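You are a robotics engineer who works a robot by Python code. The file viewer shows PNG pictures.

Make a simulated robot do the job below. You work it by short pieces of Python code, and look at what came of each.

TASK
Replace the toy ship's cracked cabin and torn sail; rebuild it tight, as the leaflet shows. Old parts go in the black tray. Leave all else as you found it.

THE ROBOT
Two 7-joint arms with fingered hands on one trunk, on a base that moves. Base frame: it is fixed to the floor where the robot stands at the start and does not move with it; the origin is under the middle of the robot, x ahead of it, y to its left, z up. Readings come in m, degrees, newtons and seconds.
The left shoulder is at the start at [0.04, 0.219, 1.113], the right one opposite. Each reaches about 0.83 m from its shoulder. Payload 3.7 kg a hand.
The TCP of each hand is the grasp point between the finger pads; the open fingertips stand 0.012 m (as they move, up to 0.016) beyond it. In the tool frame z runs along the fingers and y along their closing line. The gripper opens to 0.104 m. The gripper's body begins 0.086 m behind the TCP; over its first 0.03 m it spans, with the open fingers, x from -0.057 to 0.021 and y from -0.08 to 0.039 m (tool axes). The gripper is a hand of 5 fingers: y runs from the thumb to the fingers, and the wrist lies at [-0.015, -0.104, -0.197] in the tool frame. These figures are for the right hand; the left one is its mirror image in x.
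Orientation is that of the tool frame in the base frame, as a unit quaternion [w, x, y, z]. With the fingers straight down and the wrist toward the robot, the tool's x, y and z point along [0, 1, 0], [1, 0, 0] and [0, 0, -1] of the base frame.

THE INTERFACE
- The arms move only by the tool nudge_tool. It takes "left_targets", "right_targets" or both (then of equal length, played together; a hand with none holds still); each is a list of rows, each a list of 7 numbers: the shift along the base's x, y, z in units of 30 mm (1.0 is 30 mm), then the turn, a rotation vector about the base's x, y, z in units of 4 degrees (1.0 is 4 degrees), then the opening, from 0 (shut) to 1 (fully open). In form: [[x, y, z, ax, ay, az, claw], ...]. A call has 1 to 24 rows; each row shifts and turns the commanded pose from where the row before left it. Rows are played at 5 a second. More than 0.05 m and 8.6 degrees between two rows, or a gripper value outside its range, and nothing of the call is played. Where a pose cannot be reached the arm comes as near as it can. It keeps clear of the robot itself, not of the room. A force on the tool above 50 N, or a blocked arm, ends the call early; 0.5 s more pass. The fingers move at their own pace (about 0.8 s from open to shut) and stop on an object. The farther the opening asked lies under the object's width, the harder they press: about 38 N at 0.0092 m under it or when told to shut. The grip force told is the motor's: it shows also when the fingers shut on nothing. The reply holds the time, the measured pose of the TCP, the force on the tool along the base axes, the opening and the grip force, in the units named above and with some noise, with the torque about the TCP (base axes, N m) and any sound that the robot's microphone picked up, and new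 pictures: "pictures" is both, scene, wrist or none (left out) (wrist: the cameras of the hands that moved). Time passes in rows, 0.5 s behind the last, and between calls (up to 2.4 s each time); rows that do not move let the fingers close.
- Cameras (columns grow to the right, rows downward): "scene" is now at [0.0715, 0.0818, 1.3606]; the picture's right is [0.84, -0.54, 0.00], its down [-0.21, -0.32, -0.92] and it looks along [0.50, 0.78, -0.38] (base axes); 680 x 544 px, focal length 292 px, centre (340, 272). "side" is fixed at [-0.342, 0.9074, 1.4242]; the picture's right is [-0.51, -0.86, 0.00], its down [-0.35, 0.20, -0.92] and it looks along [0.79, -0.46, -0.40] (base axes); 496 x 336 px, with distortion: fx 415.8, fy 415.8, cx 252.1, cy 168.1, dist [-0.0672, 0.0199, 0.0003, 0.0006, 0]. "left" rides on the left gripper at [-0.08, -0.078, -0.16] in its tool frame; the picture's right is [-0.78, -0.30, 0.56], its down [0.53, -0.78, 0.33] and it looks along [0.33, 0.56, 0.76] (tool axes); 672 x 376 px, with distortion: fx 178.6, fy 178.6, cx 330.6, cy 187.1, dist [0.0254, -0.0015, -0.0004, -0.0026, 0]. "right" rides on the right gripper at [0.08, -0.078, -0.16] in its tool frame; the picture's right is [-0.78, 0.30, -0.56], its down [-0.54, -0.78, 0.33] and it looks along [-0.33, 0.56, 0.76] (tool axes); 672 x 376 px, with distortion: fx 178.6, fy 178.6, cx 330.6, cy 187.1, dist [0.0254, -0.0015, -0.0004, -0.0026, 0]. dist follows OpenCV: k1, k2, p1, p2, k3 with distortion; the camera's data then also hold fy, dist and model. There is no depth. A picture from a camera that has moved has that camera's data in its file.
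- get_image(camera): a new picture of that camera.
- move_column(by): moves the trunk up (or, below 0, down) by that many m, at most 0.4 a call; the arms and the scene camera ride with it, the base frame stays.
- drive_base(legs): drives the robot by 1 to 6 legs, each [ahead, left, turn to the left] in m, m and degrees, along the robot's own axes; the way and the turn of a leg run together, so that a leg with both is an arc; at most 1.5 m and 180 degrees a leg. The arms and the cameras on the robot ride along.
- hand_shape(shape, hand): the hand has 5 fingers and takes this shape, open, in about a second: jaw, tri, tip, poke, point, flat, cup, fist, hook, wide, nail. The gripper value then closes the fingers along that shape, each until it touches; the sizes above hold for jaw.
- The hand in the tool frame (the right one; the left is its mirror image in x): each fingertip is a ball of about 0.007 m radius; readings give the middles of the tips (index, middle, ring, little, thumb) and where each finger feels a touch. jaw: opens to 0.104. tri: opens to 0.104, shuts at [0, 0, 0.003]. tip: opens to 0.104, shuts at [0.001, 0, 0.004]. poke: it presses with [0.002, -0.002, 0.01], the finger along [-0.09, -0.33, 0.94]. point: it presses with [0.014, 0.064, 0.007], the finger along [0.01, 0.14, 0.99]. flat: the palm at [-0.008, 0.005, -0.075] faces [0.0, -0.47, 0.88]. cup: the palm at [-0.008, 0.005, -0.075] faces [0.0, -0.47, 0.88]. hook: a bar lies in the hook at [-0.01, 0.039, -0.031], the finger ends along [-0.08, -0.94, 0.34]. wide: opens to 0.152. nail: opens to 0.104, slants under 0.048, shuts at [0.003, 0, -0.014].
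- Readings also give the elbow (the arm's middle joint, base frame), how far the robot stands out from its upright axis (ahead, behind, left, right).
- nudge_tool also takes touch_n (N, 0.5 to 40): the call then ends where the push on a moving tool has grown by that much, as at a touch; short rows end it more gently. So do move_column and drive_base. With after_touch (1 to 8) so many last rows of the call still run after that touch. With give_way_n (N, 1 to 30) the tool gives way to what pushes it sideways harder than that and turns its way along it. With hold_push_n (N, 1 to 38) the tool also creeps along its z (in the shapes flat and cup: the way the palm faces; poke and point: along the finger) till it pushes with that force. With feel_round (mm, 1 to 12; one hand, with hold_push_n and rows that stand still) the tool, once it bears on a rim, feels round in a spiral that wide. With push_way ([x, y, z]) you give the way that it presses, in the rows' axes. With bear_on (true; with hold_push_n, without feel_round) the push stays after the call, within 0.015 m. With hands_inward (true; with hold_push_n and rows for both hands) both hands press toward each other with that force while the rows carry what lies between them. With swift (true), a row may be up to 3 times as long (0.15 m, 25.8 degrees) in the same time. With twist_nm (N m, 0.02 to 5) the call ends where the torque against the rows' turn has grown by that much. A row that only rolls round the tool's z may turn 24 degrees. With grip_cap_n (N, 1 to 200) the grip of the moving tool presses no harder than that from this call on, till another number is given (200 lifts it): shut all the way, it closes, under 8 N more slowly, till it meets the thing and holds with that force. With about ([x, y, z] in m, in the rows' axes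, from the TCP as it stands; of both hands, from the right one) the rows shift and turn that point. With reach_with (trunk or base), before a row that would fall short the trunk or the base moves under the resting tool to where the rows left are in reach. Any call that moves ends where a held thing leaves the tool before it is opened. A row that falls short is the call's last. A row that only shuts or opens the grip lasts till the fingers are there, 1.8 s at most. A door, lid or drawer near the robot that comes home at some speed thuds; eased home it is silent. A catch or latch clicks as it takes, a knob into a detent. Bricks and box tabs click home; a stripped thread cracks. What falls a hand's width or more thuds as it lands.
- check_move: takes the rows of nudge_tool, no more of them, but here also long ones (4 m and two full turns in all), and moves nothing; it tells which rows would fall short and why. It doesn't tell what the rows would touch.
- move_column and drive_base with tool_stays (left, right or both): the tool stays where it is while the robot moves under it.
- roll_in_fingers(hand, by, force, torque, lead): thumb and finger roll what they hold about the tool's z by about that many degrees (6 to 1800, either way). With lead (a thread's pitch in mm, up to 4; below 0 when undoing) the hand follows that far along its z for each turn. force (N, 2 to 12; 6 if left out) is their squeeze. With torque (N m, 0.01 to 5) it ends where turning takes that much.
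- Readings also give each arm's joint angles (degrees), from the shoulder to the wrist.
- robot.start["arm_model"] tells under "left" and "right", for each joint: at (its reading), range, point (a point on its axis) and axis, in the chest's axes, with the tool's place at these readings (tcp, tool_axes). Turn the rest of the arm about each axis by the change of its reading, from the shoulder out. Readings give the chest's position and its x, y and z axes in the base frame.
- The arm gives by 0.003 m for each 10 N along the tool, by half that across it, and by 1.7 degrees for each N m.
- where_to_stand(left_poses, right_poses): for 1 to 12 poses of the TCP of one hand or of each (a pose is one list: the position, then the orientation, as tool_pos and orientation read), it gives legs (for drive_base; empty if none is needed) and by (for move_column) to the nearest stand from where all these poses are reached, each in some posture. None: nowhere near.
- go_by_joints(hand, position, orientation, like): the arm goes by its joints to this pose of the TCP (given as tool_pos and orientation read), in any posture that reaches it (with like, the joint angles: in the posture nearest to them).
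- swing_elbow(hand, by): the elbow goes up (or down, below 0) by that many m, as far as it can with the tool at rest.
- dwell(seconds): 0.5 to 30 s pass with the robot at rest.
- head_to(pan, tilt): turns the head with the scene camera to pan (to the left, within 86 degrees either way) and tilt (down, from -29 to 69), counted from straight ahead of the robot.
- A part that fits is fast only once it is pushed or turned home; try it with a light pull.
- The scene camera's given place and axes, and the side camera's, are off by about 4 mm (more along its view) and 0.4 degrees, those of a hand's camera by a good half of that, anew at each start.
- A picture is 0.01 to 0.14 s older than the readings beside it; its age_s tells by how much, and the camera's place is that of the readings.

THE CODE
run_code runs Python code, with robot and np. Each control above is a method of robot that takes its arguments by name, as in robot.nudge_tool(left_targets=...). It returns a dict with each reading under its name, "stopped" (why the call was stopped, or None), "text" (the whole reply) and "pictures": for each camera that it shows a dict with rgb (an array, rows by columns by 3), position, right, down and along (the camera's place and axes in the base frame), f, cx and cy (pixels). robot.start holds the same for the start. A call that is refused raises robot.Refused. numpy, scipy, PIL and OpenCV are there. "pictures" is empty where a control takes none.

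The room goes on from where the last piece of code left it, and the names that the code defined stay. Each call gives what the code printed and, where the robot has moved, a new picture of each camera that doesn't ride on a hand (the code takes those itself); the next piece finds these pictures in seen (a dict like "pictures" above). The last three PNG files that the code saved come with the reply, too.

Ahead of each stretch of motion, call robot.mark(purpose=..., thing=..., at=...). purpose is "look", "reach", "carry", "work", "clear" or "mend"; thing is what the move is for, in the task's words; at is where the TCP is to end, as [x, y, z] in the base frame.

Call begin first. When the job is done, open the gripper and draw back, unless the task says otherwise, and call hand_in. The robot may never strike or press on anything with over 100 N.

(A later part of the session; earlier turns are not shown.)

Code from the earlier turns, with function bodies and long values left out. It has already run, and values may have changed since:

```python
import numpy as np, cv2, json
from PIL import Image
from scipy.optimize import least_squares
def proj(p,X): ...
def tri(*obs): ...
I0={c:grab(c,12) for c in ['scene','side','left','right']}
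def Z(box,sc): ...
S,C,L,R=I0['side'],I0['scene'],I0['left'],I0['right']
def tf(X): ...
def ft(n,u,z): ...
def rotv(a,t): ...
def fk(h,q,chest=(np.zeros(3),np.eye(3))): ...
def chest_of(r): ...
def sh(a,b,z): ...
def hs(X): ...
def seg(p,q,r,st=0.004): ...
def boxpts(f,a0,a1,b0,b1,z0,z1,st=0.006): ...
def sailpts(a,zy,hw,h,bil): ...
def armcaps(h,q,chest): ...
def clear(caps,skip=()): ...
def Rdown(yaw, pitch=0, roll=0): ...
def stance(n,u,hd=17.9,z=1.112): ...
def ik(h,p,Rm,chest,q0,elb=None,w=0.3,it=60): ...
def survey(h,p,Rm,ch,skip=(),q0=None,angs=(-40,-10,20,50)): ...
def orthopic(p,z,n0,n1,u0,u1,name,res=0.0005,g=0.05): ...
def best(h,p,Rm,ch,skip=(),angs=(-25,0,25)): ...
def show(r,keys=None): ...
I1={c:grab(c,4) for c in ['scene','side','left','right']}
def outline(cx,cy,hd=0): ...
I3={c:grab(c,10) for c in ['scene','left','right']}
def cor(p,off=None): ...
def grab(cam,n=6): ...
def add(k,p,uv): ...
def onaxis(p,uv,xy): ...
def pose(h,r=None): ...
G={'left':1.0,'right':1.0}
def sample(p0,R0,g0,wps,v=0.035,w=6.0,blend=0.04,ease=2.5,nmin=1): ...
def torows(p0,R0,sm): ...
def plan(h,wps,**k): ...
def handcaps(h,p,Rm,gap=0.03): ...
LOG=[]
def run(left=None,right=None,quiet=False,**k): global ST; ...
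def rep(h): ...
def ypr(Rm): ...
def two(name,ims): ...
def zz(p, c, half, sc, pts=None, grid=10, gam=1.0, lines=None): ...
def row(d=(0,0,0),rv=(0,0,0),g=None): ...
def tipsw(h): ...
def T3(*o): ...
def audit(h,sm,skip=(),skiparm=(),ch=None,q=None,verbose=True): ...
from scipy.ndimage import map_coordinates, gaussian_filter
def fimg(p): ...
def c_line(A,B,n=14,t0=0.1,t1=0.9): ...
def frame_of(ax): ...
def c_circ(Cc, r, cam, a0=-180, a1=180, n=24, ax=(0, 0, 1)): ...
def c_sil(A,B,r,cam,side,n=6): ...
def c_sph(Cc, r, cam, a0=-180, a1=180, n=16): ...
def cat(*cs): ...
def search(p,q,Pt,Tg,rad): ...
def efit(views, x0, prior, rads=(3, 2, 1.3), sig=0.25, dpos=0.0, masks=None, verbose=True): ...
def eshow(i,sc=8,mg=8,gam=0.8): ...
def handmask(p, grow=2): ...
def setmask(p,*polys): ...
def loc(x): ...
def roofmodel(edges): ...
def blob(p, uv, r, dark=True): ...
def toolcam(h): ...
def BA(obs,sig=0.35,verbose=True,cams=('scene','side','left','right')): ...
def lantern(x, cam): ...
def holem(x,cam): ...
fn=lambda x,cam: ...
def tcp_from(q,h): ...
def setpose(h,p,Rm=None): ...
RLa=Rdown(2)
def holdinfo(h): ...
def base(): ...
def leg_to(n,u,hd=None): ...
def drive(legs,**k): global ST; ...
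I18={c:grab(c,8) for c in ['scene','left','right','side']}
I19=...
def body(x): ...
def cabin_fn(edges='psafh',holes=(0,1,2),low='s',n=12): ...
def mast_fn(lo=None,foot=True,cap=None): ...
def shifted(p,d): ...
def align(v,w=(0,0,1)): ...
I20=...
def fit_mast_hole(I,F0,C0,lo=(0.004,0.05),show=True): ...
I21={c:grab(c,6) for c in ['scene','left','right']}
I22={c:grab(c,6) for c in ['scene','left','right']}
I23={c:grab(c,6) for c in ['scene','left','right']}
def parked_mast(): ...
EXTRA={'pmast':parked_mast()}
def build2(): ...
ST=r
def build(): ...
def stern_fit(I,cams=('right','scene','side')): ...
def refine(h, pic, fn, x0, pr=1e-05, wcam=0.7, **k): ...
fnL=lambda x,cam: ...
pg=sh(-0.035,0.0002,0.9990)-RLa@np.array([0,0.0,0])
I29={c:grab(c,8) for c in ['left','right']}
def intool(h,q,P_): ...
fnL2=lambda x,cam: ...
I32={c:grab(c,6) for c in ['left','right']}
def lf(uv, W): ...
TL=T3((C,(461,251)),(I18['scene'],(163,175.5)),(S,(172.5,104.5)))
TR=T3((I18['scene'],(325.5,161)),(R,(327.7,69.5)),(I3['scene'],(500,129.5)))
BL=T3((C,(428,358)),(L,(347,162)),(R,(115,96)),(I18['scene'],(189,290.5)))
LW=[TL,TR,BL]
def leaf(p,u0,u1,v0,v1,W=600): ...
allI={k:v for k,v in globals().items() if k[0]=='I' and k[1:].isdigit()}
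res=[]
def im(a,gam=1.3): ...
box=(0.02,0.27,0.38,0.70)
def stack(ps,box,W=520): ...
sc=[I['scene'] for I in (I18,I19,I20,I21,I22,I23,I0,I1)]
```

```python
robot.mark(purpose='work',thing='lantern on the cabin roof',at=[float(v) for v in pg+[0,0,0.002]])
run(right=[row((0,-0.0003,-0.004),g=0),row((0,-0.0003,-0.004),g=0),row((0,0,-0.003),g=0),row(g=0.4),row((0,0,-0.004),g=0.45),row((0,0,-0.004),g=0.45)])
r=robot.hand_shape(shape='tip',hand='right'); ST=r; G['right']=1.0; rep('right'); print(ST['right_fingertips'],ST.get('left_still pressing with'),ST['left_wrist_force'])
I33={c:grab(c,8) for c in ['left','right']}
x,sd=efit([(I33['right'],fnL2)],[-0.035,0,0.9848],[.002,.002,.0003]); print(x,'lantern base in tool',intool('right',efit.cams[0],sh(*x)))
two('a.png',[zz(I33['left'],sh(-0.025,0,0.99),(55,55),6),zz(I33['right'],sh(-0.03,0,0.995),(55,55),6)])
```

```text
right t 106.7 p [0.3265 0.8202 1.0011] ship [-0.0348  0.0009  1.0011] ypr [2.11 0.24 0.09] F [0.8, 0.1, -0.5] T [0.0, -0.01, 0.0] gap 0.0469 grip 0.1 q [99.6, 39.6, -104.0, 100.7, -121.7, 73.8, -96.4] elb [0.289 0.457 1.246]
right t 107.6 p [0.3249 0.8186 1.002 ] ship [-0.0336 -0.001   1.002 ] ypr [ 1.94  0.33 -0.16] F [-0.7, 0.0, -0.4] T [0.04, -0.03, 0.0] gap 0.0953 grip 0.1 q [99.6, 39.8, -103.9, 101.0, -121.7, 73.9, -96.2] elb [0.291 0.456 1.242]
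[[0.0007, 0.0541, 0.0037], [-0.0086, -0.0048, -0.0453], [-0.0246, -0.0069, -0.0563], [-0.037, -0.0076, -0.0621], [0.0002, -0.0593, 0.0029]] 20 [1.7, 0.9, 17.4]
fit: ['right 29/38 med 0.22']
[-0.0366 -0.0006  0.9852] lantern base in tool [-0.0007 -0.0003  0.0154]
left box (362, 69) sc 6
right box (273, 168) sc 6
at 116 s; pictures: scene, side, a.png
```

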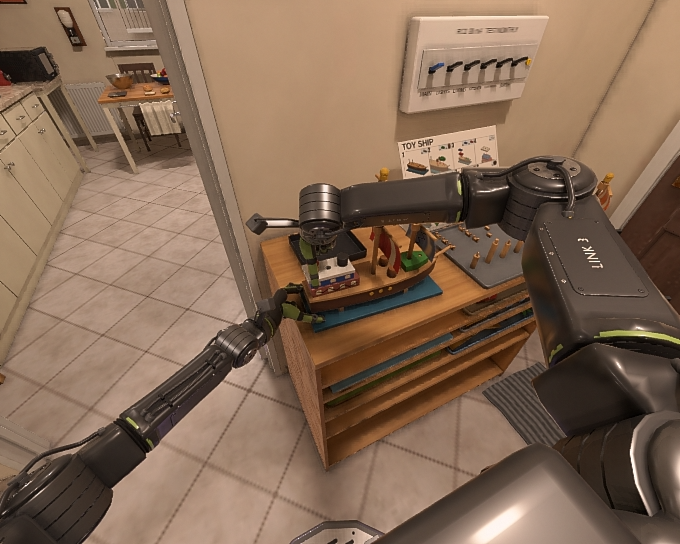

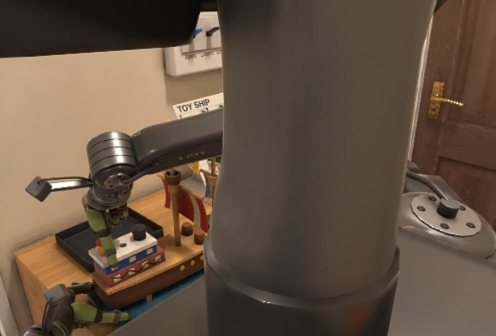

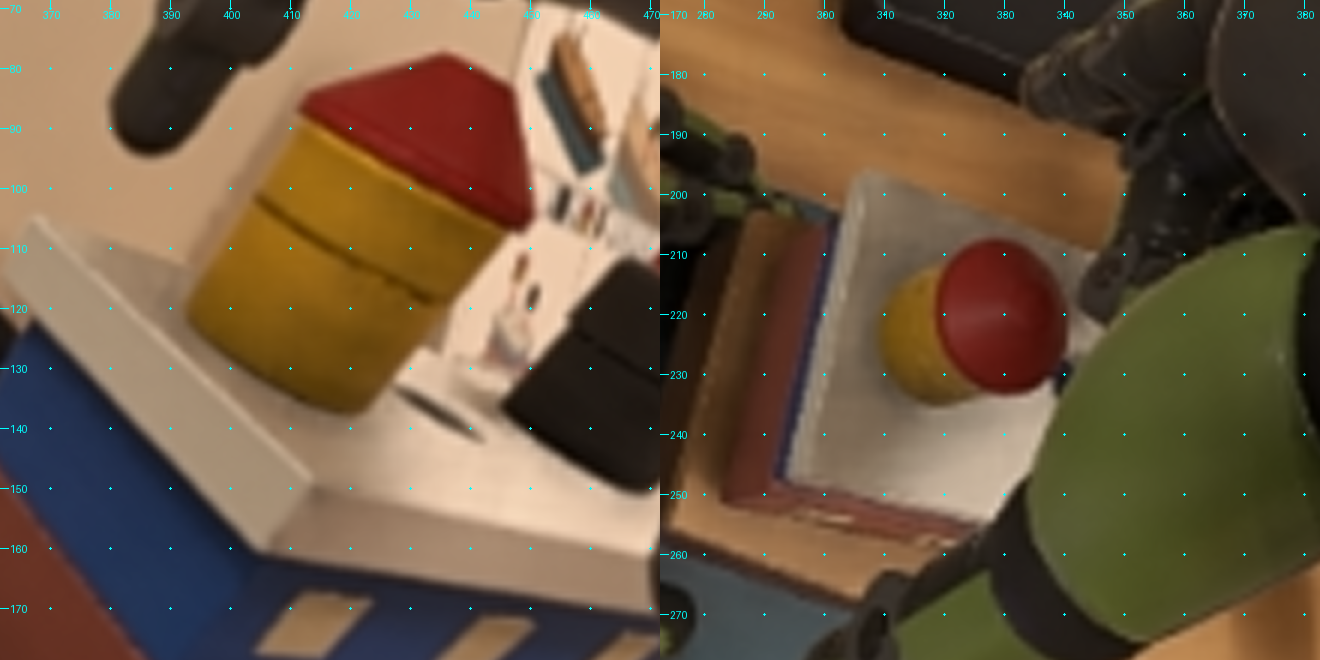

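```python
run(right=[row(RLa@np.array([-0.0014,-0.0003,0]),g=0.6),row(g=0.3)])
def roll(h,**k):
    global ST
    r=robot.roll_in_fingers(hand=h,**k); ST=r; LOG.append(r); rep(h); holdinfo(h); return r
r=roll('right',by=-360,force=6,lead=-2); print(r['text'][-500:])
I34={c:grab(c,4) for c in ['left','right']}
two('a.png',[zz(I34['left'],sh(-0.025,0,0.99),(55,55),6),zz(I34['right'],sh(-0.03,0,0.995),(55,55),6)])
```

```text
right t 120.0 p [0.325  0.8201 1.0015] ship [-0.0351 -0.0005  1.0015] ypr [ 1.94  0.24 -0.08] F [0.5, 0.5, -0.2] T [-0.02, 0.01, 0.02] gap 0.0299 grip 0.2 q [99.5, 39.8, -104.0, 100.9, -121.8, 73.8, -96.4] elb [0.288 0.457 1.243]
right t 157.3 p [0.3259 0.8208 1.0079] ship [-0.0355  0.0005  1.0079] ypr [32.1   0.71 -0.13] F [1.5, -0.1, -1.5] T [0.01, -0.03, 0.01] gap 0.0215 grip 4.3 q [100.3, 47.0, -104.2, 99.8, -111.0, 53.6, -132.7] elb [0.264 0.425 1.242]
  STOPPED: it has come off its thread and is still held
  extra {'fingers rolled': -330.0, 'strokes': 4}
  tips [[-0.0001, 0.0161, 0.0035], [-0.0081, -0.0025, -0.055], [0.0001, -0.0197, 0.0019]] touch [[0.0002, 0.0115, 0.0042], None, None, None, [-0.0002, -0.0126, 0.0021]] meanF None
126, 0.0021]]
right_joint angles: [100.3, 47.0, -104.2, 99.8, -111.0, 53.6, -132.7]
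right_elbow: [0.1202, 0.4857, 1.2416]
trunk travel left (down, up): [-0.442, 0.03]
robot x, y, heading: [-0.2679, 0.826, 17.3]
stands out: [0.645, 0.314, 0.314, 0.511]
chest position: [-0.2662, 0.8241, 1.204]
chest axes: [[0.9547, 0.2976, -0.0009], [-0.2976, 0.9547, 0.0002], [0.0009, 0.0001, 1.0]]
head pan, tilt: [-24.1, 42.0]
fingers rolled: -330.0
strokes: 4
stopped: it has come off its thread and is still held
left box (364, 70) sc 6
right box (267, 172) sc 6
at 157 s; pictures: scene, side, a.png
```

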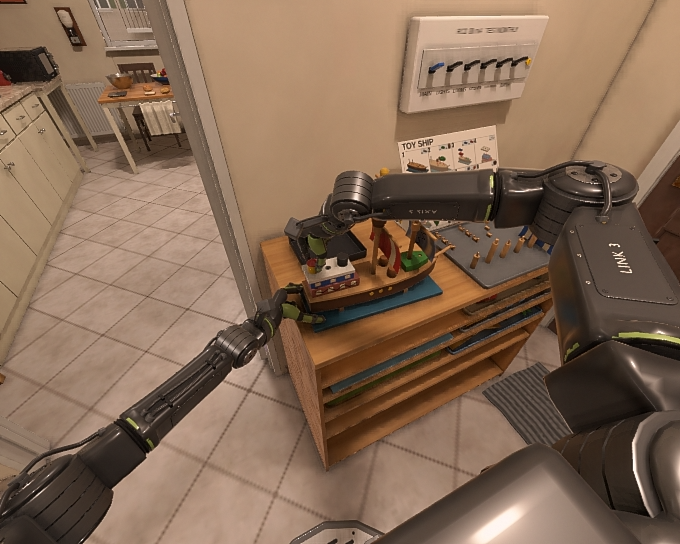

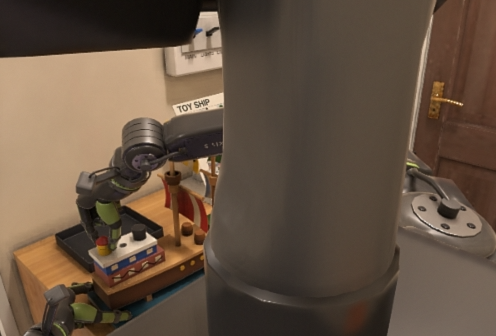

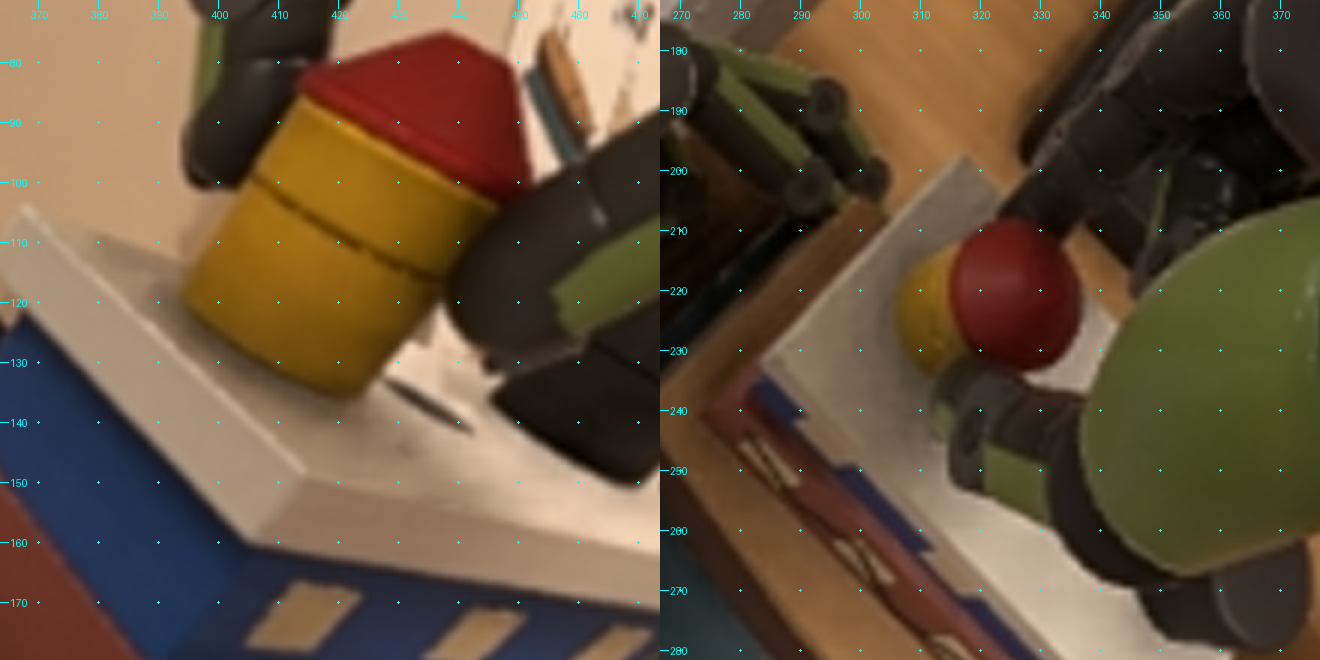

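```python
def roofL(x,cam):
    T=loc([x[0],x[1],x[2],0]); return cat(c_line(T(-0.055,-0.0285,0),T(-0.055,0.0285,0),8),c_line(T(-0.055,-0.0285,-0.0085),T(-0.055,0.0285,-0.0085),8),c_line(T(-0.055,-0.0285,-0.0085),T(0.03,-0.0285,-0.0085),10),c_line(T(-0.055,-0.0285,0),T(0.0,-0.0285,0),8))
def lanL(x,cam):
    B=sh(x[3],x[4],x[5]); return cat(c_circ(B,0.012,cam,-70,60,12),c_circ(B+[0,0,0.0218],0.0128,cam,-70,40,10),c_sil(B+[0,0,0.002],B+[0,0,0.012],0.012,cam,-1,4))
for I in (I33,I34):
    x,sd=efit([(I['left'],lambda x,cam:cat(roofL(x,cam),lanL(x,cam)))],[0,0,0.9848,-0.035,0,0.9855],[.0001,.0001,.0001,.0003,.0003,.003],dpos=0.002); print(x)
im1=eshow(0,6)
run(right=[row(g=0),row((0,0,0.0015),g=0),row((0,0,0.0015),g=0),row(g=0),row(g=0)],grip_cap_n=10); holdinfo('right')
I35={c:grab(c,3) for c in ['left']}
x,sd=efit([(I35['left'],lambda x,cam:cat(roofL(x,cam),lanL(x,cam)))],[0,0,0.9848,-0.035,0,0.987],[.0001,.0001,.0001,.0003,.0003,.003],dpos=0.002); print(x)
two('a.png',[im1,eshow(0,6)])
```

```text
fit: ['left 52/60 med 0.10']
[ 0.     -0.      0.9848 -0.0351  0.0001  0.9848]
fit: ['left 50/60 med 0.11']
[ 0.      0.      0.9848 -0.0351 -0.0001  0.9855]
right t 158.4 p [0.3252 0.8194 1.0082] ship [-0.0343 -0.0005  1.0082] ypr [32.26  0.5  -0.28] F [2.1, 0.1, -8.4] T [0.04, 0.01, 0.02] gap 0.0195 grip 9.9 q [100.4, 47.2, -104.1, 100.0, -110.9, 53.9, -132.8] elb [0.263 0.426 1.242]
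  tips [[-0.0001, 0.0161, 0.0035], [-0.0081, -0.0023, -0.0583], [0.0, -0.0186, 0.0032]] touch [[0.0005, 0.0126, 0.0032], None, None, None, [-0.0002, -0.0127, 0.0015]] meanF [1.61, 0.47, -6.89]
fit: ['left 49/60 med 0.09']
[ 0.      0.      0.9848 -0.0351 -0.0001  0.9856]
at 158 s; pictures: scene, side, a.png
```

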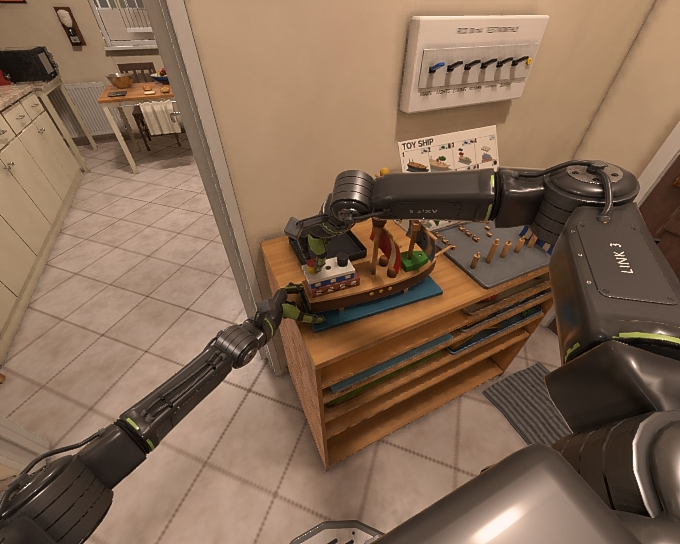

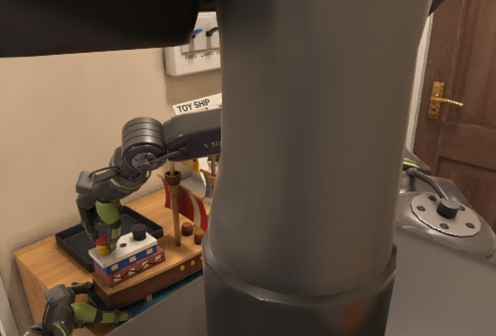

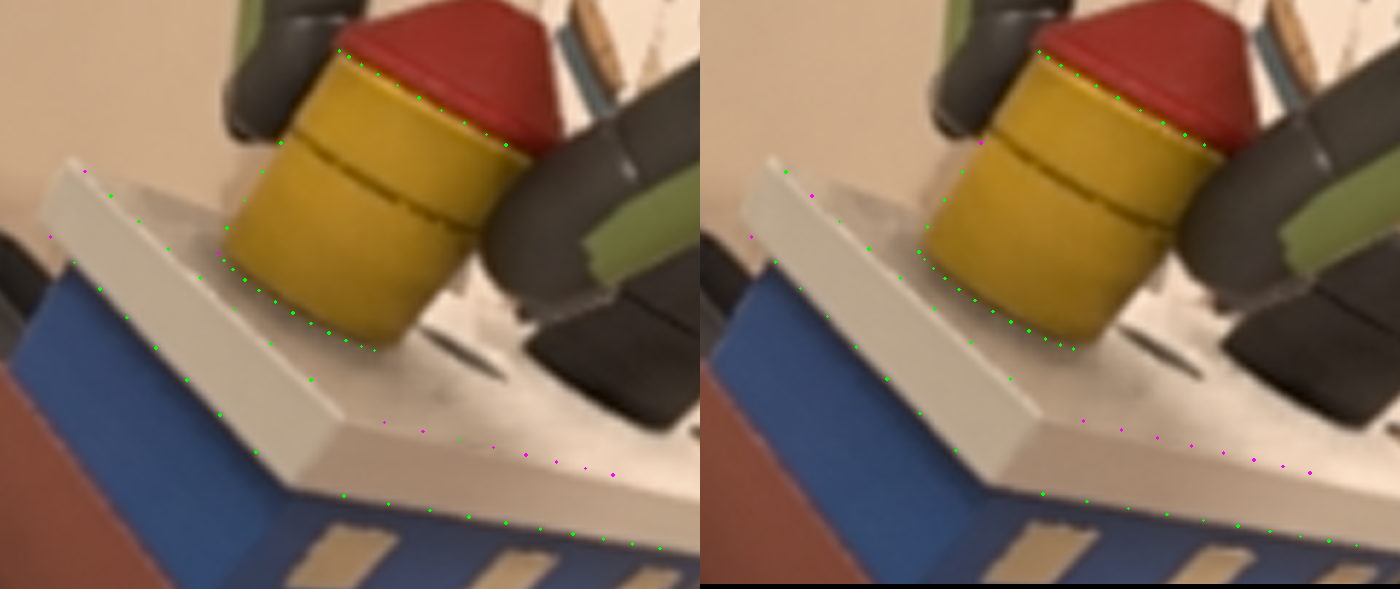

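```python
def patchshift(a,b,c,hw,hh):
    x0,y0=int(c[0]-hw),int(c[1]-hh); A=np.asarray(a['rgb'],np.float32); B=np.asarray(b['rgb'],np.float32)
    uu,vv=np.meshgrid(np.arange(x0,x0+2*hw),np.arange(y0,y0+2*hh)); ref=A[vv,uu]
    def f(d): return (np.stack([map_coordinates(B[...,k],[vv+d[1],uu+d[0]],order=1) for k in range(3)],-1)*d[2]-ref).ravel()
    return lambda d0=(0,0): least_squares(f,[d0[0]+.01,d0[1]+.01,1],loss='soft_l1',f_scale=5).x[:2]
def redtop(p,base=I33):
    # height of the lantern: red/yellow boundary and cone outline against the roof's edges
    fn=lambda x,cam: cat(roofL(np.r_[0,0,0.9848],cam),c_circ(sh(-0.035,0,x[0]+0.0218),0.0130,cam,-75,10,14),c_line(sh(-0.035,0,x[0])+side(cam,-0.0128)+[0,0,0.0245],sh(-0.035,0,x[0])+side(cam,-0.002)+[0,0,0.033],8,.15,.85))
    return fn
def side(cam,r):
    v=cam-sh(-0.035,0,0); v[2]=0; v/=np.linalg.norm(v); return np.cross([0,0,1],v)*r
def lan_h(p,z0):
    x,sd=efit([(p,redtop(p))],[z0],[0.004],dpos=0.002,verbose=False,rads=(4,3,2,1.3)); return x[0]
Z33=lan_h(I33['left'],0.985); im1=eshow(0,6); print('rise mm',(lan_h(I34['left'],0.986)-Z33)*1000,(lan_h(I35['left'],0.986)-Z33)*1000,(lan_h(I29['left'],0.985)-Z33)*1000,Z33); two('a.png',[im1,eshow(0,6)])
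def loop_pts(h,R_,sense,dl=0.0025,phi=33,n=3):
    # TCP offsets (tool x,y) from the nut's axis for one cycle; sense=+1 anticlockwise seen from above
    t=ST[h+'_fingertips']; ci=np.array([0.0004,t[0][1]-0.0043+0.0065]); ct=np.array([0.0001,t[4][1]+0.0070-0.0085]); o=[]
    for f in np.radians(np.linspace(-phi,phi,n+1))*sense: o.append((R_+0.0065-dl)*np.array([np.sin(f),np.cos(f)])-ci)
    for f in np.radians(np.linspace(phi,-phi,n+1))*sense: o.append((R_+0.0085-dl)*np.array([np.sin(f),-np.cos(f)])-ct)
    return np.array(o)
p,Rm=pose('right')
pg=sh(-0.035,0,0.9860+0.0148)
sm,rows=plan('right',[(pg+[0,0,0.0045],RLa,0.30)],w=8,ease=1.5)
run(right=[row((0,0,-0.003),g=0),row(g=0.3)]+[r_[:6]+[0.3] for r_ in rows]); print(ST['right_fingertips'])
I36={c:grab(c,3) for c in ['right']}
x,sd=efit([(I36['right'],fnL2)],[-0.035,0,0.9862],[.002,.002,.0003]); NT=intool('right',efit.cams[0],sh(*x)); print(x,'lantern base in tool',NT); print(loop_pts('right',0.012,1)*1000)
```

```text
rise mm 1.08532878280998 1.1178401150286899 0.07985081598993471 0.9850402897689977
right t 161.1 p [0.325  0.82   1.0046] ship [-0.035  -0.0006  1.0046] ypr [1.78 0.16 0.16] F [-0.6, -0.1, 0.6] T [0.01, -0.01, 0.04] gap 0.0318 grip 0.1 q [100.2, 39.3, -104.3, 100.3, -121.1, 73.9, -96.6] elb [0.291 0.457 1.244]
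[[0.0002, 0.0229, 0.0037], [-0.0085, -0.0047, -0.0463], [-0.0254, -0.0072, -0.055], [-0.0352, -0.0078, -0.0609], [-0.0014, -0.0234, 0.0031]]
fit: ['right 29/38 med 0.19']
[-0.0355  0.0006  0.9865] lantern base in tool [-0.0014 -0.0009  0.0183]
[[ -9.1142 -11.6813]
 [ -3.4529  -9.394 ]
 [  2.6529  -9.394 ]
 [  8.3142 -11.6813]
 [  9.7035   9.8039]
 [  3.3346   7.2307]
 [ -3.5346   7.2307]
 [ -9.9035   9.8039]]
at 161 s; pictures: scene, side, a.png
```

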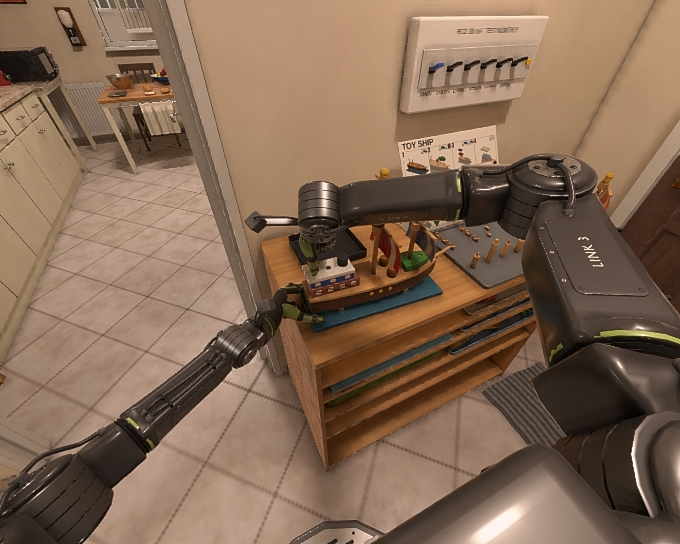

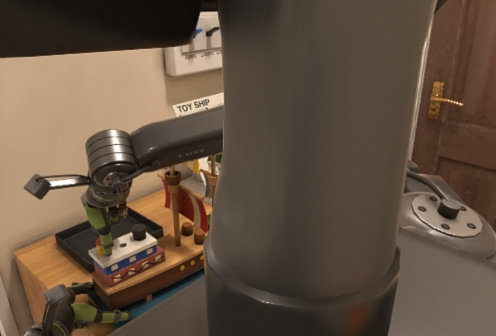

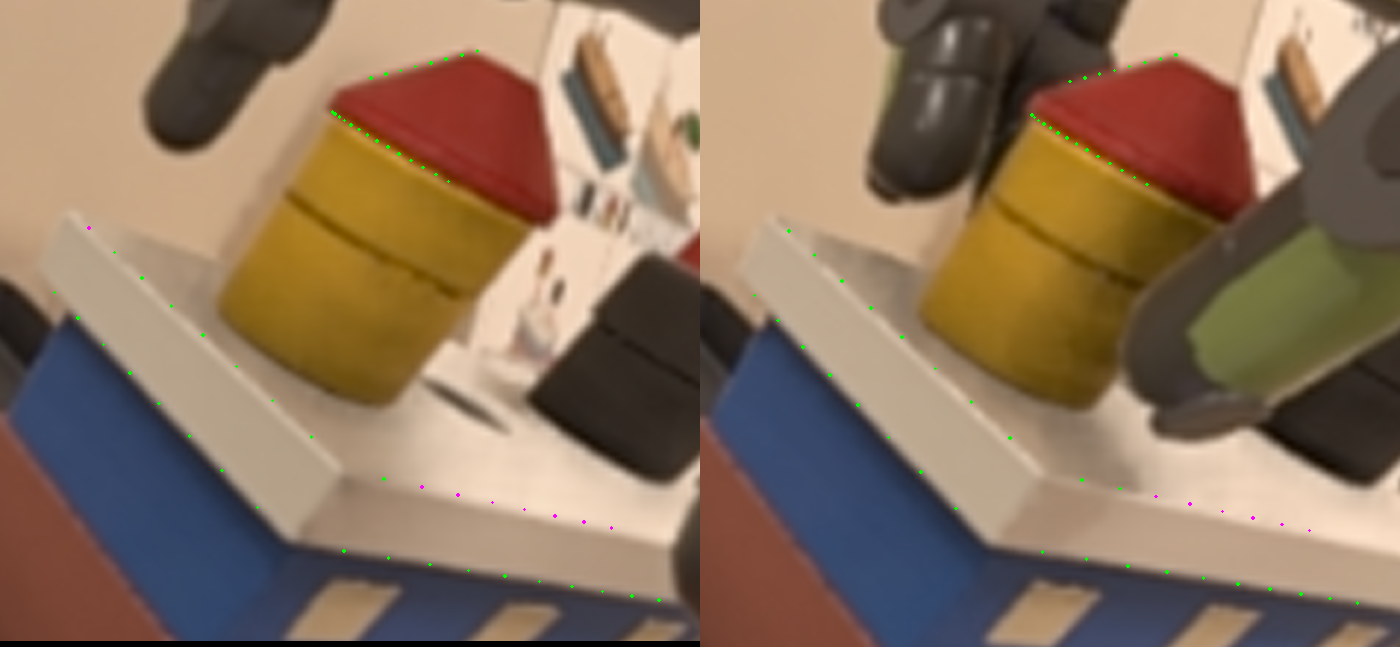

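```python
def loop_rows(h,Rm,cur,R_,sense,ncyc,g,yi,yt,dz=0.0,dz0=0.0,dl=0.0025,phi=33,n=3,home=True):
    # cur: present TCP offset from the nut's axis (tool x,y); returns rows and final offset
    ci=np.array([0.0003,yi+0.0022]); ct=np.array([-0.0003,yt-0.0015]); o=[]
    for f in np.radians(np.linspace(-phi,phi,n+1))*sense: o.append((R_+0.0065-dl)*np.array([np.sin(f),np.cos(f)])-ci)
    for f in np.radians(np.linspace(phi,-phi,n+1))*sense: o.append((R_+0.0085-dl)*np.array([np.sin(f),-np.cos(f)])-ct)
    seq=o*ncyc+([np.zeros(2)] if home else []); rows=[]; c=np.array(cur[:2],float)
    for i,q in enumerate(seq):
        rows.append(row(Rm[:,:2]@(q-c)+[0,0,dz/len(seq)+(dz0 if i==0 else 0)],g=g)); c=q
    return rows,c
rows,cur=loop_rows('right',RLa,(0,0),0.012,1,2,0.26,0.0209,-0.0214,dz=0.001)
run(right=[row(RLa@np.array([NT[0]+0.0004,NT[1],0.003]),g=0.26)]+rows); holdinfo('right'); print(ST['left_wrist_force'])
I37={c:grab(c,3) for c in ['left','right']}
print('rise',(lan_h(I37['left'],0.987)-Z33)*1000); im1=eshow(0,6)
x,sd=efit([(I37['right'],fnL2)],[-0.035,0,efit.x[0]],[.002,.002,.0003]); NT=intool('right',efit.cams[0],sh(*x)); print(x,'lantern base in tool',NT)
two('a.png',[im1])
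```

```text
right t 165.2 p [0.3262 0.8201 1.0043] ship [-0.0348  0.0006  1.0043] ypr [1.78 0.24 0.25] F [-0.6, 0.3, -0.2] T [-0.02, -0.01, -0.01] gap 0.0291 grip 0.1 q [101.2, 39.4, -105.2, 100.5, -120.5, 73.4, -96.5] elb [0.289 0.456 1.248]
  tips [[-0.0007, 0.02, 0.0037], [-0.0085, -0.0047, -0.0463], [-0.0004, -0.0204, 0.0021]] touch [None, None, None, None, [-0.0006, -0.0127, 0.0017]] meanF None
[0.0, 2.9, 19.6]
rise 1.159836101839784
fit: ['right 29/38 med 0.19']
[-0.0353  0.0009  0.9865] lantern base in tool [-0.0003 -0.0008  0.0174]
at 165 s; pictures: scene, side, a.png
```

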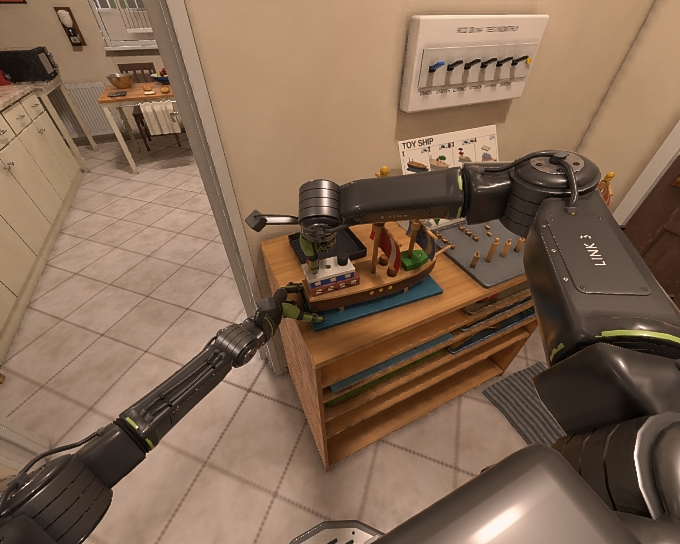

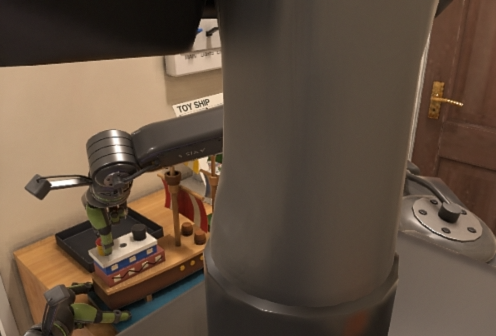

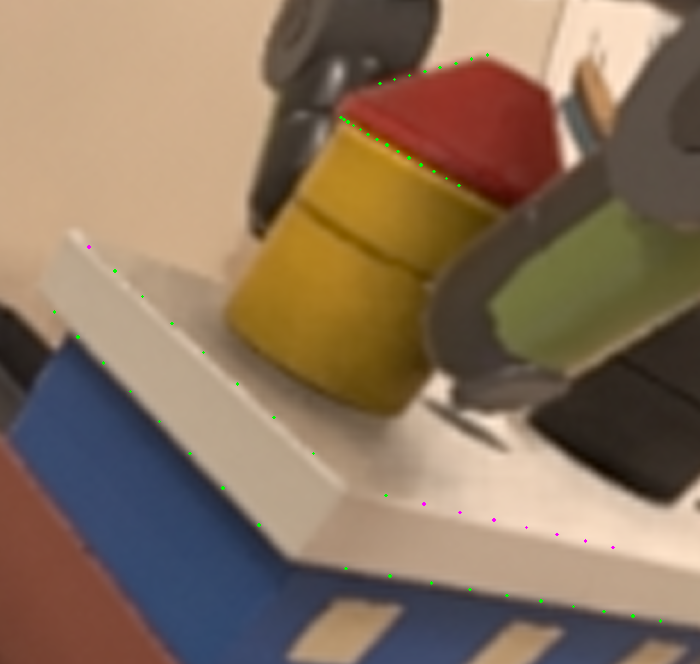

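```python
rows,cur=loop_rows('right',RLa,(0,0),0.012,1,2,0.26,0.0200,-0.0211,dz=0.0,dl=0.0055,phi=36,n=4)
run(right=[row(RLa@np.array([NT[0]+0.0004,NT[1],0.0015]),g=0.26)]+rows); holdinfo('right'); print(ST['left_wrist_force'])
I38={c:grab(c,3) for c in ['left','right']}
print('rise',(lan_h(I38['left'],0.987)-Z33)*1000); im1=eshow(0,6)
x,sd=efit([(I38['right'],fnL2)],[-0.035,0,efit.x[0]],[.002,.002,.0003]); NT=intool('right',efit.cams[0],sh(*x)); print(x,'lantern base in tool',NT)
two('a.png',[im1])
```

```text
right t 170.1 p [0.3242 0.8189 1.0028] ship [-0.0341 -0.0016  1.0028] ypr [1.78 0.24 0.25] F [-0.1, -0.6, 0.0] T [-0.03, -0.01, 0.0] gap 0.0246 grip 0.1 q [100.4, 39.7, -104.5, 100.9, -121.2, 73.9, -96.5] elb [0.288 0.46  1.246]
  tips [[-0.0007, 0.02, 0.0037], [-0.0085, -0.0047, -0.0463], [-0.0013, -0.0191, 0.0023]] touch [None, None, None, None, [-0.0001, -0.0114, 0.0005]] meanF None
[-1.0, 2.9, 20.3]
rise 1.2694902842278477
fit: ['right 33/38 med 0.20']
[-0.034   0.0001  0.9866] lantern base in tool [0.0012 0.0002 0.0145]
at 170 s; pictures: scene, side, a.png
```

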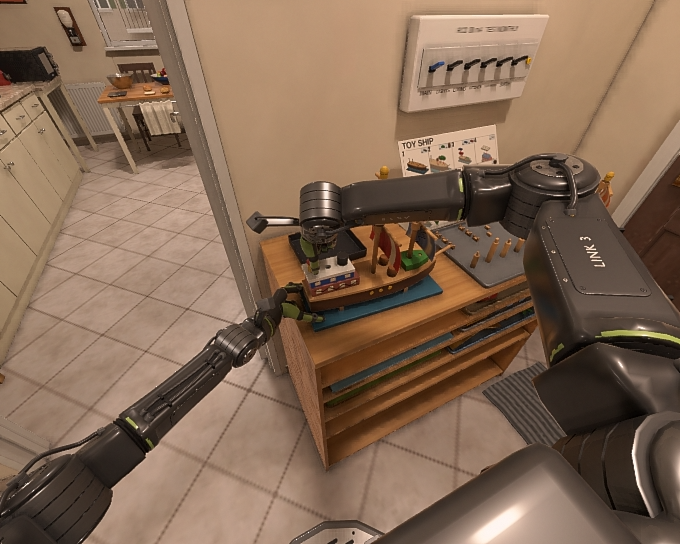

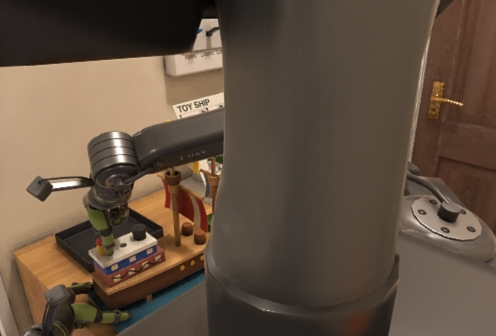

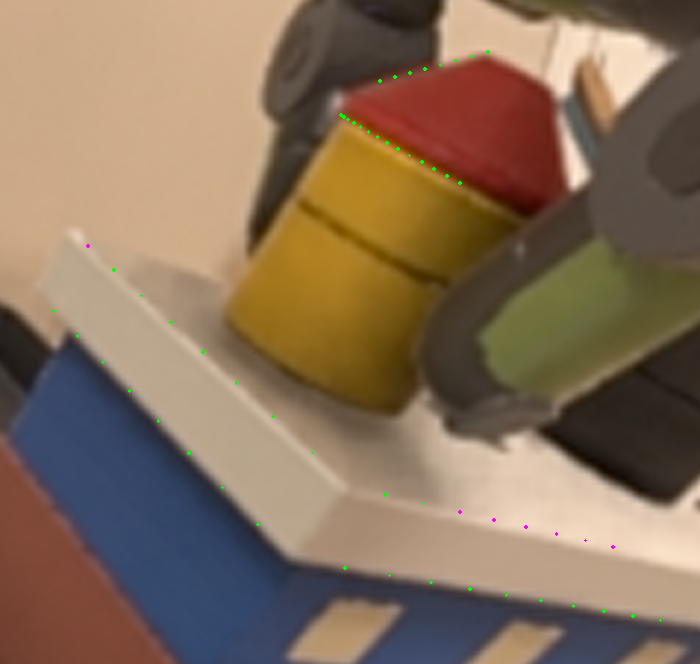

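```python
pL,RL_=pose('left'); EXTRA['lefthand']=np.vstack([seg(a,b,r_) for a,b,r_ in handcaps('left',pL,RL_,0.1).values()]); OB=build2()
for nm,a in (('lantern',-0.035),('funnel',0.035)):
    print(nm)
    for sgn in (1,-1):
        q=np.array(ST['right_joint angles'])
        for yw in np.arange(0,sgn*81,sgn*10):
            Rm=Rdown(yw); p=sh(a,0,1.001); q,er=ik('right',p,Rm,chest_of(ST),q)
            if abs(yw)>=10: print('  ',yw,round(er,3),np.round(q).astype(int),clear(handcaps('right',p,Rm,0.035),('cabins','lantern','funnel','dowels')),clear(armcaps('right',q,chest_of(ST))))
```

```text
lantern
   10 0.0 [ 100   41 -104  101 -120   68 -105] (0.06, 'index', 'hull') (0.079, 'fore2', 'main')
   20 0.0 [ 100   44 -104  101 -117   62 -116] (0.06, 'index', 'hull') (0.071, 'fore2', 'main')
   30 0.0 [ 100   46 -104  100 -112   56 -130] (0.06, 'index', 'hull') (0.061, 'fore2', 'main')
   40 0.0 [  99   47 -103   98 -105   51 -145] (0.06, 'index', 'hull') (0.049, 'fore2', 'main')
   50 0.0 [  98   48 -102   94  -95   48 -162] (0.051, 'wrist', 'main') (0.035, 'fore2', 'main')
   60 0.036 [ 106   49 -113   95  -89   42 -170] (0.037, 'wrist', 'main') (0.027, 'fore2', 'main')
   70 0.088 [ 112   53 -118   98  -94   40 -170] (0.02, 'wrist', 'main') (0.027, 'fore2', 'main')
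   80 0.082 [ 127   41 -145  102  -90   18 -170] (0.005, 'wrist', 'main') (0.043, 'fore2', 'main')
   -10 0.0 [ 100   35 -104   98 -120   82  -86] (0.06, 'index', 'hull') (0.084, 'fore', 'main')
   -20 0.0 [ 100   32 -104   95 -119   88  -77] (0.06, 'index', 'hull') (0.08, 'fore', 'main')
   -30 0.0 [  99   29 -104   92 -117   94  -70] (0.06, 'index', 'hull') (0.078, 'fore', 'main')
   -40 0.0 [  99   26 -103   87 -115   99  -63] (0.06, 'index', 'hull') (0.078, 'fore', 'main')
   -50 0.0 [  98   23 -102   82 -112  103  -56] (0.06, 'index', 'hull') (0.079, 'fore', 'main')
   -60 0.0 [  97   20 -102   76 -109  108  -50] (0.06, 'index', 'hull') (0.08, 'fore', 'main')
   -70 0.0 [  96   17 -101   70 -107  111  -44] (0.06, 'index', 'hull') (0.083, 'fore', 'main')
   -80 0.0 [  96   14 -103   63 -101  113  -38] (0.06, 'index', 'hull') (0.089, 'fore', 'main')
funnel
   10 0.0 [ 101   52 -105  102 -119   64 -113] (0.011, 'knuck', 'main') (0.05, 'fore2', 'main')
   20 0.0 [ 101   54 -105  101 -114   58 -126] (0.015, 'body', 'main') (0.038, 'fore2', 'main')
   30 0.0 [ 101   55 -105   99 -108   52 -141] (0.012, 'wrist', 'main') (0.024, 'fore2', 'main')
   40 0.0 [ 100   56 -104   97  -99   49 -157] (-0.002, 'wrist', 'main') (0.009, 'fore2', 'main')
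   50 0.015 [  98   58 -102   95  -94   48 -170] (-0.015, 'wrist', 'main') (-0.001, 'fore2', 'main')
   60 0.047 [ 117   55 -127   99  -90   36 -170] (-0.024, 'wrist', 'main') (0.007, 'fore2', 'main')
   70 0.063 [ 127   48 -145  102  -90   22 -170] (-0.03, 'wrist', 'main') (0.018, 'fore2', 'main')
   80 0.082 [ 126   47 -145  105  -97   18 -170] (-0.039, 'wrist', 'main') (0.031, 'fore2', 'main')
   -10 0.0 [ 101   46 -105  101 -121   78  -92] (0.005, 'knuck', 'main') (0.065, 'fore2', 'main')
   -20 0.0 [ 101   43 -105   99 -121   84  -83] (0.006, 'knuck', 'main') (0.069, 'fore2', 'main')
   -30 0.0 [ 100   40 -105   96 -119   90  -75] (0.01, 'knuck', 'main') (0.07, 'fore2', 'main')
   -40 0.0 [ 100   36 -104   92 -117   96  -67] (0.016, 'knuck', 'main') (0.07, 'fore2', 'main')
   -50 0.0 [  99   33 -104   87 -114  100  -60] (0.023, 'knuck', 'main') (0.068, 'fore', 'main')
   -60 0.0 [  98   30 -103   82 -111  105  -54] (0.027, 'knuck', 'main') (0.061, 'fore', 'main')
   -70 0.0 [  97   27 -102   76 -108  109  -48] (0.028, 'knuck', 'main') (0.056, 'fore', 'main')
   -80 0.0 [  96   24 -101   70 -106  113  -42] (0.027, 'knuck', 'main') (0.052, 'fore', 'main')
at 170 s; pictures: none, as the robot has not moved
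```

```python
def turnrows(deg,g,mx=22):
    n=max(2,int(np.ceil(abs(deg)/mx+1.1))); k=np.arange(n)+.5; w=np.minimum(1,np.minimum(k,n-k)/1.15); w=w/w.sum()*deg
    return [row(rv=(0,0,a),g=g) for a in w]
print([round(r_[5]*4,1) for r_ in turnrows(96,0)])
GO=0.33
def yaw(h): return ypr(pose(h)[1])[0]
Rc=pose('right')[1]
run(right=[row(Rc@np.array([NT[0]-0.0006,NT[1],0.0]),g=0.26),row(g=0)]+turnrows(36-yaw('right'),0),grip_cap_n=12); holdinfo('right')
TURNED=34
for k in range(2):
    run(right=[row(g=GO)]+turnrows(-96,GO)+[row((0,0,0.0003),g=GO),row(g=0)]+turnrows(96,0)); holdinfo('right'); TURNED+=96
    if ST['stopped']: break
I39={c:grab(c,3) for c in ['left','right']}
print('turned',TURNED,'rise',(lan_h(I39['left'],0.9875)-Z33)*1000); im1=eshow(0,6)
x,sd=efit([(I39['right'],fnL2)],[-0.035,0,efit.x[0]],[.002,.002,.0003]); NT=intool('right',efit.cams[0],sh(*x)); print(x,'lantern base in tool',NT)
two('a.png',[im1])
```

```text
[8.6, 19.7, 19.7, 19.7, 19.7, 8.6]
right t 172.2 p [0.3256 0.8201 1.001 ] ship [-0.0349  0.      1.001 ] ypr [36.15  0.15  0.05] F [2.0, 0.0, 0.0] T [0.03, -0.06, -0.01] gap 0.023 grip 6.4 q [100.0, 47.2, -104.3, 98.8, -108.2, 51.9, -138.8] elb [0.261 0.423 1.238]
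  tips [[0.0004, 0.017, 0.0038], [-0.0081, -0.0021, -0.0583], [-0.0004, -0.0172, 0.0019]] touch [[-0.0008, 0.0123, 0.0039], None, None, None, [0.0009, -0.0126, 0.0016]] meanF None
right t 177.3 p [0.3243 0.8204 1.0023] ship [-0.0355 -0.0011  1.0023] ypr [35.9  0.1  0.2] F [0.1, -1.3, -1.0] T [0.02, 0.01, -0.02] gap 0.019 grip 12.1 q [105.9, 45.8, -112.5, 98.8, -105.9, 47.7, -136.7] elb [0.264 0.431 1.26 ]
  tips [[0.0012, 0.0171, 0.0041], [-0.0091, -0.0021, -0.0587], [0.0003, -0.0168, 0.003]] touch [[0.0, 0.0131, 0.0035], None, None, None, [0.0003, -0.0126, 0.0019]] meanF None
right t 182.0 p [0.3243 0.82   1.0028] ship [-0.0351 -0.0012  1.0028] ypr [36.36  0.15  0.05] F [1.2, -1.7, -0.5] T [0.0, 0.0, -0.04] gap 0.0212 grip 12.3 q [105.1, 46.1, -111.6, 98.9, -106.0, 47.9, -137.3] elb [0.263 0.431 1.258]
  tips [[0.0011, 0.0176, 0.0041], [-0.0077, -0.0032, -0.0587], [-0.0002, -0.0173, 0.0012]] touch [[0.0002, 0.0131, 0.0035], None, None, None, [-0.0001, -0.011, 0.0027]] meanF None
turned 226 rise 2.1443876921842797
fit: ['right 29/38 med 0.19']
[-0.0363 -0.0005  0.9876] lantern base in tool [0.     0.0007 0.0154]
at 182 s; pictures: scene, side, a.png
```

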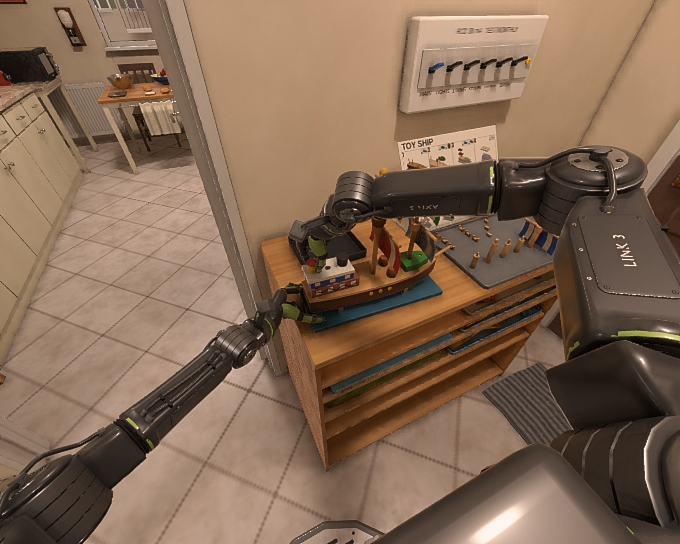

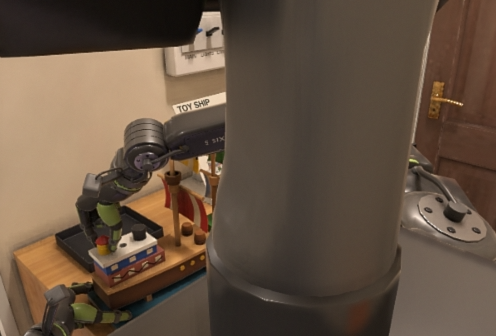

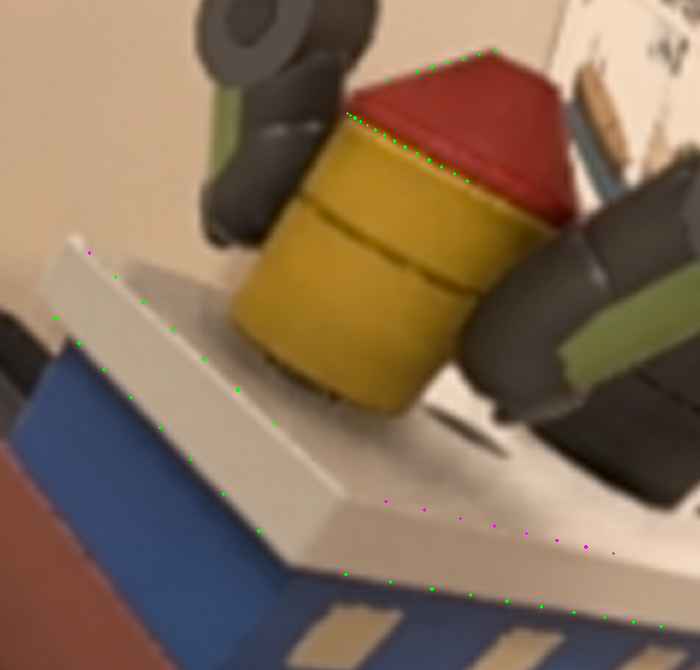

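```python
def unscrew(nmax,span=96,lift=0.0018,per=0.00035,first=True):
    global TURNED
    for k in range(nmax):
        t=ST.get('right_touch'); cx=np.zeros(3)
        if t and t[0] and t[4]:
            e=np.array([(t[0][0]+t[4][0])/2-0.0003,(t[0][1]+t[4][1])/2,0]); cx=pose('right')[1]@(0.4*e); cx[2]=0
        dz=per-(0 if (first and k==0) else lift)
        run(right=[row((0,0,dz),g=GO)]+turnrows(-span,GO)+[row(cx,g=GO),row(g=0),row((0,0,lift),g=0)]+turnrows(span,0),quiet=True); TURNED+=span
        F=ST['right_wrist_force']; t=ST.get('right_touch')
        print(k,TURNED,'t',ST['clock'],'p',hs(ST['right_tool_pos']),'yaw %.1f'%yaw('right'),'F',F,'Tz',ST['right_ft_torque'][2],'grip',ST['right_grip_force'],None if not t else (t[0],t[4]),ST['stopped'])
        if ST['stopped'] or F[2]>-1.5 or not t: return False
    return True
unscrew(7)
I40={c:grab(c,2) for c in ['left','right']}
print('turned',TURNED,'rise',(lan_h(I40['left'],0.985+0.00214+(TURNED-226)/360*0.00135)-Z33)*1000); im1=eshow(0,6)
x,sd=efit([(I40['right'],fnL2)],[-0.035,0,efit.x[0]],[.002,.002,.0003]); NT=intool('right',efit.cams[0],sh(*x)); print(x,'lantern base in tool',NT)
two('a.png',[im1])
```

```text
0 322 t 187.5 p [-0.0349 -0.001   1.0043] yaw 36.1 F [1.2, -1.8, -2.8] Tz -0.05 grip 11.9 ([0.0001, 0.0136, 0.0047], [0.0016, -0.0122, 0.0031]) None
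1 418 t 192.1 p [-0.0353 -0.0008  1.0046] yaw 36.3 F [1.9, -1.1, -3.8] Tz -0.02 grip 12.1 ([-0.0003, 0.012, 0.0036], [0.0013, -0.012, 0.0034]) None
2 514 t 196.7 p [-0.0354 -0.0007  1.0061] yaw 36.1 F [-0.2, -0.6, -4.2] Tz -0.03 grip 12.1 ([0.0001, 0.0121, 0.0051], [0.0012, -0.0137, 0.0028]) None
3 610 t 200.9 p [-0.0355 -0.0006  1.0066] yaw 36.0 F [2.2, -2.3, -1.2] Tz -0.06 grip 12.2 ([0.0003, 0.0122, 0.0041], [0.0007, -0.0133, 0.0029]) None
turned 610 rise 3.35082600587544
fit: ['right 26/38 med 0.30']
[-0.0341  0.0004  0.9887] lantern base in tool [-0.0006  0.      0.0178]
at 201 s; pictures: scene, side, a.png
```

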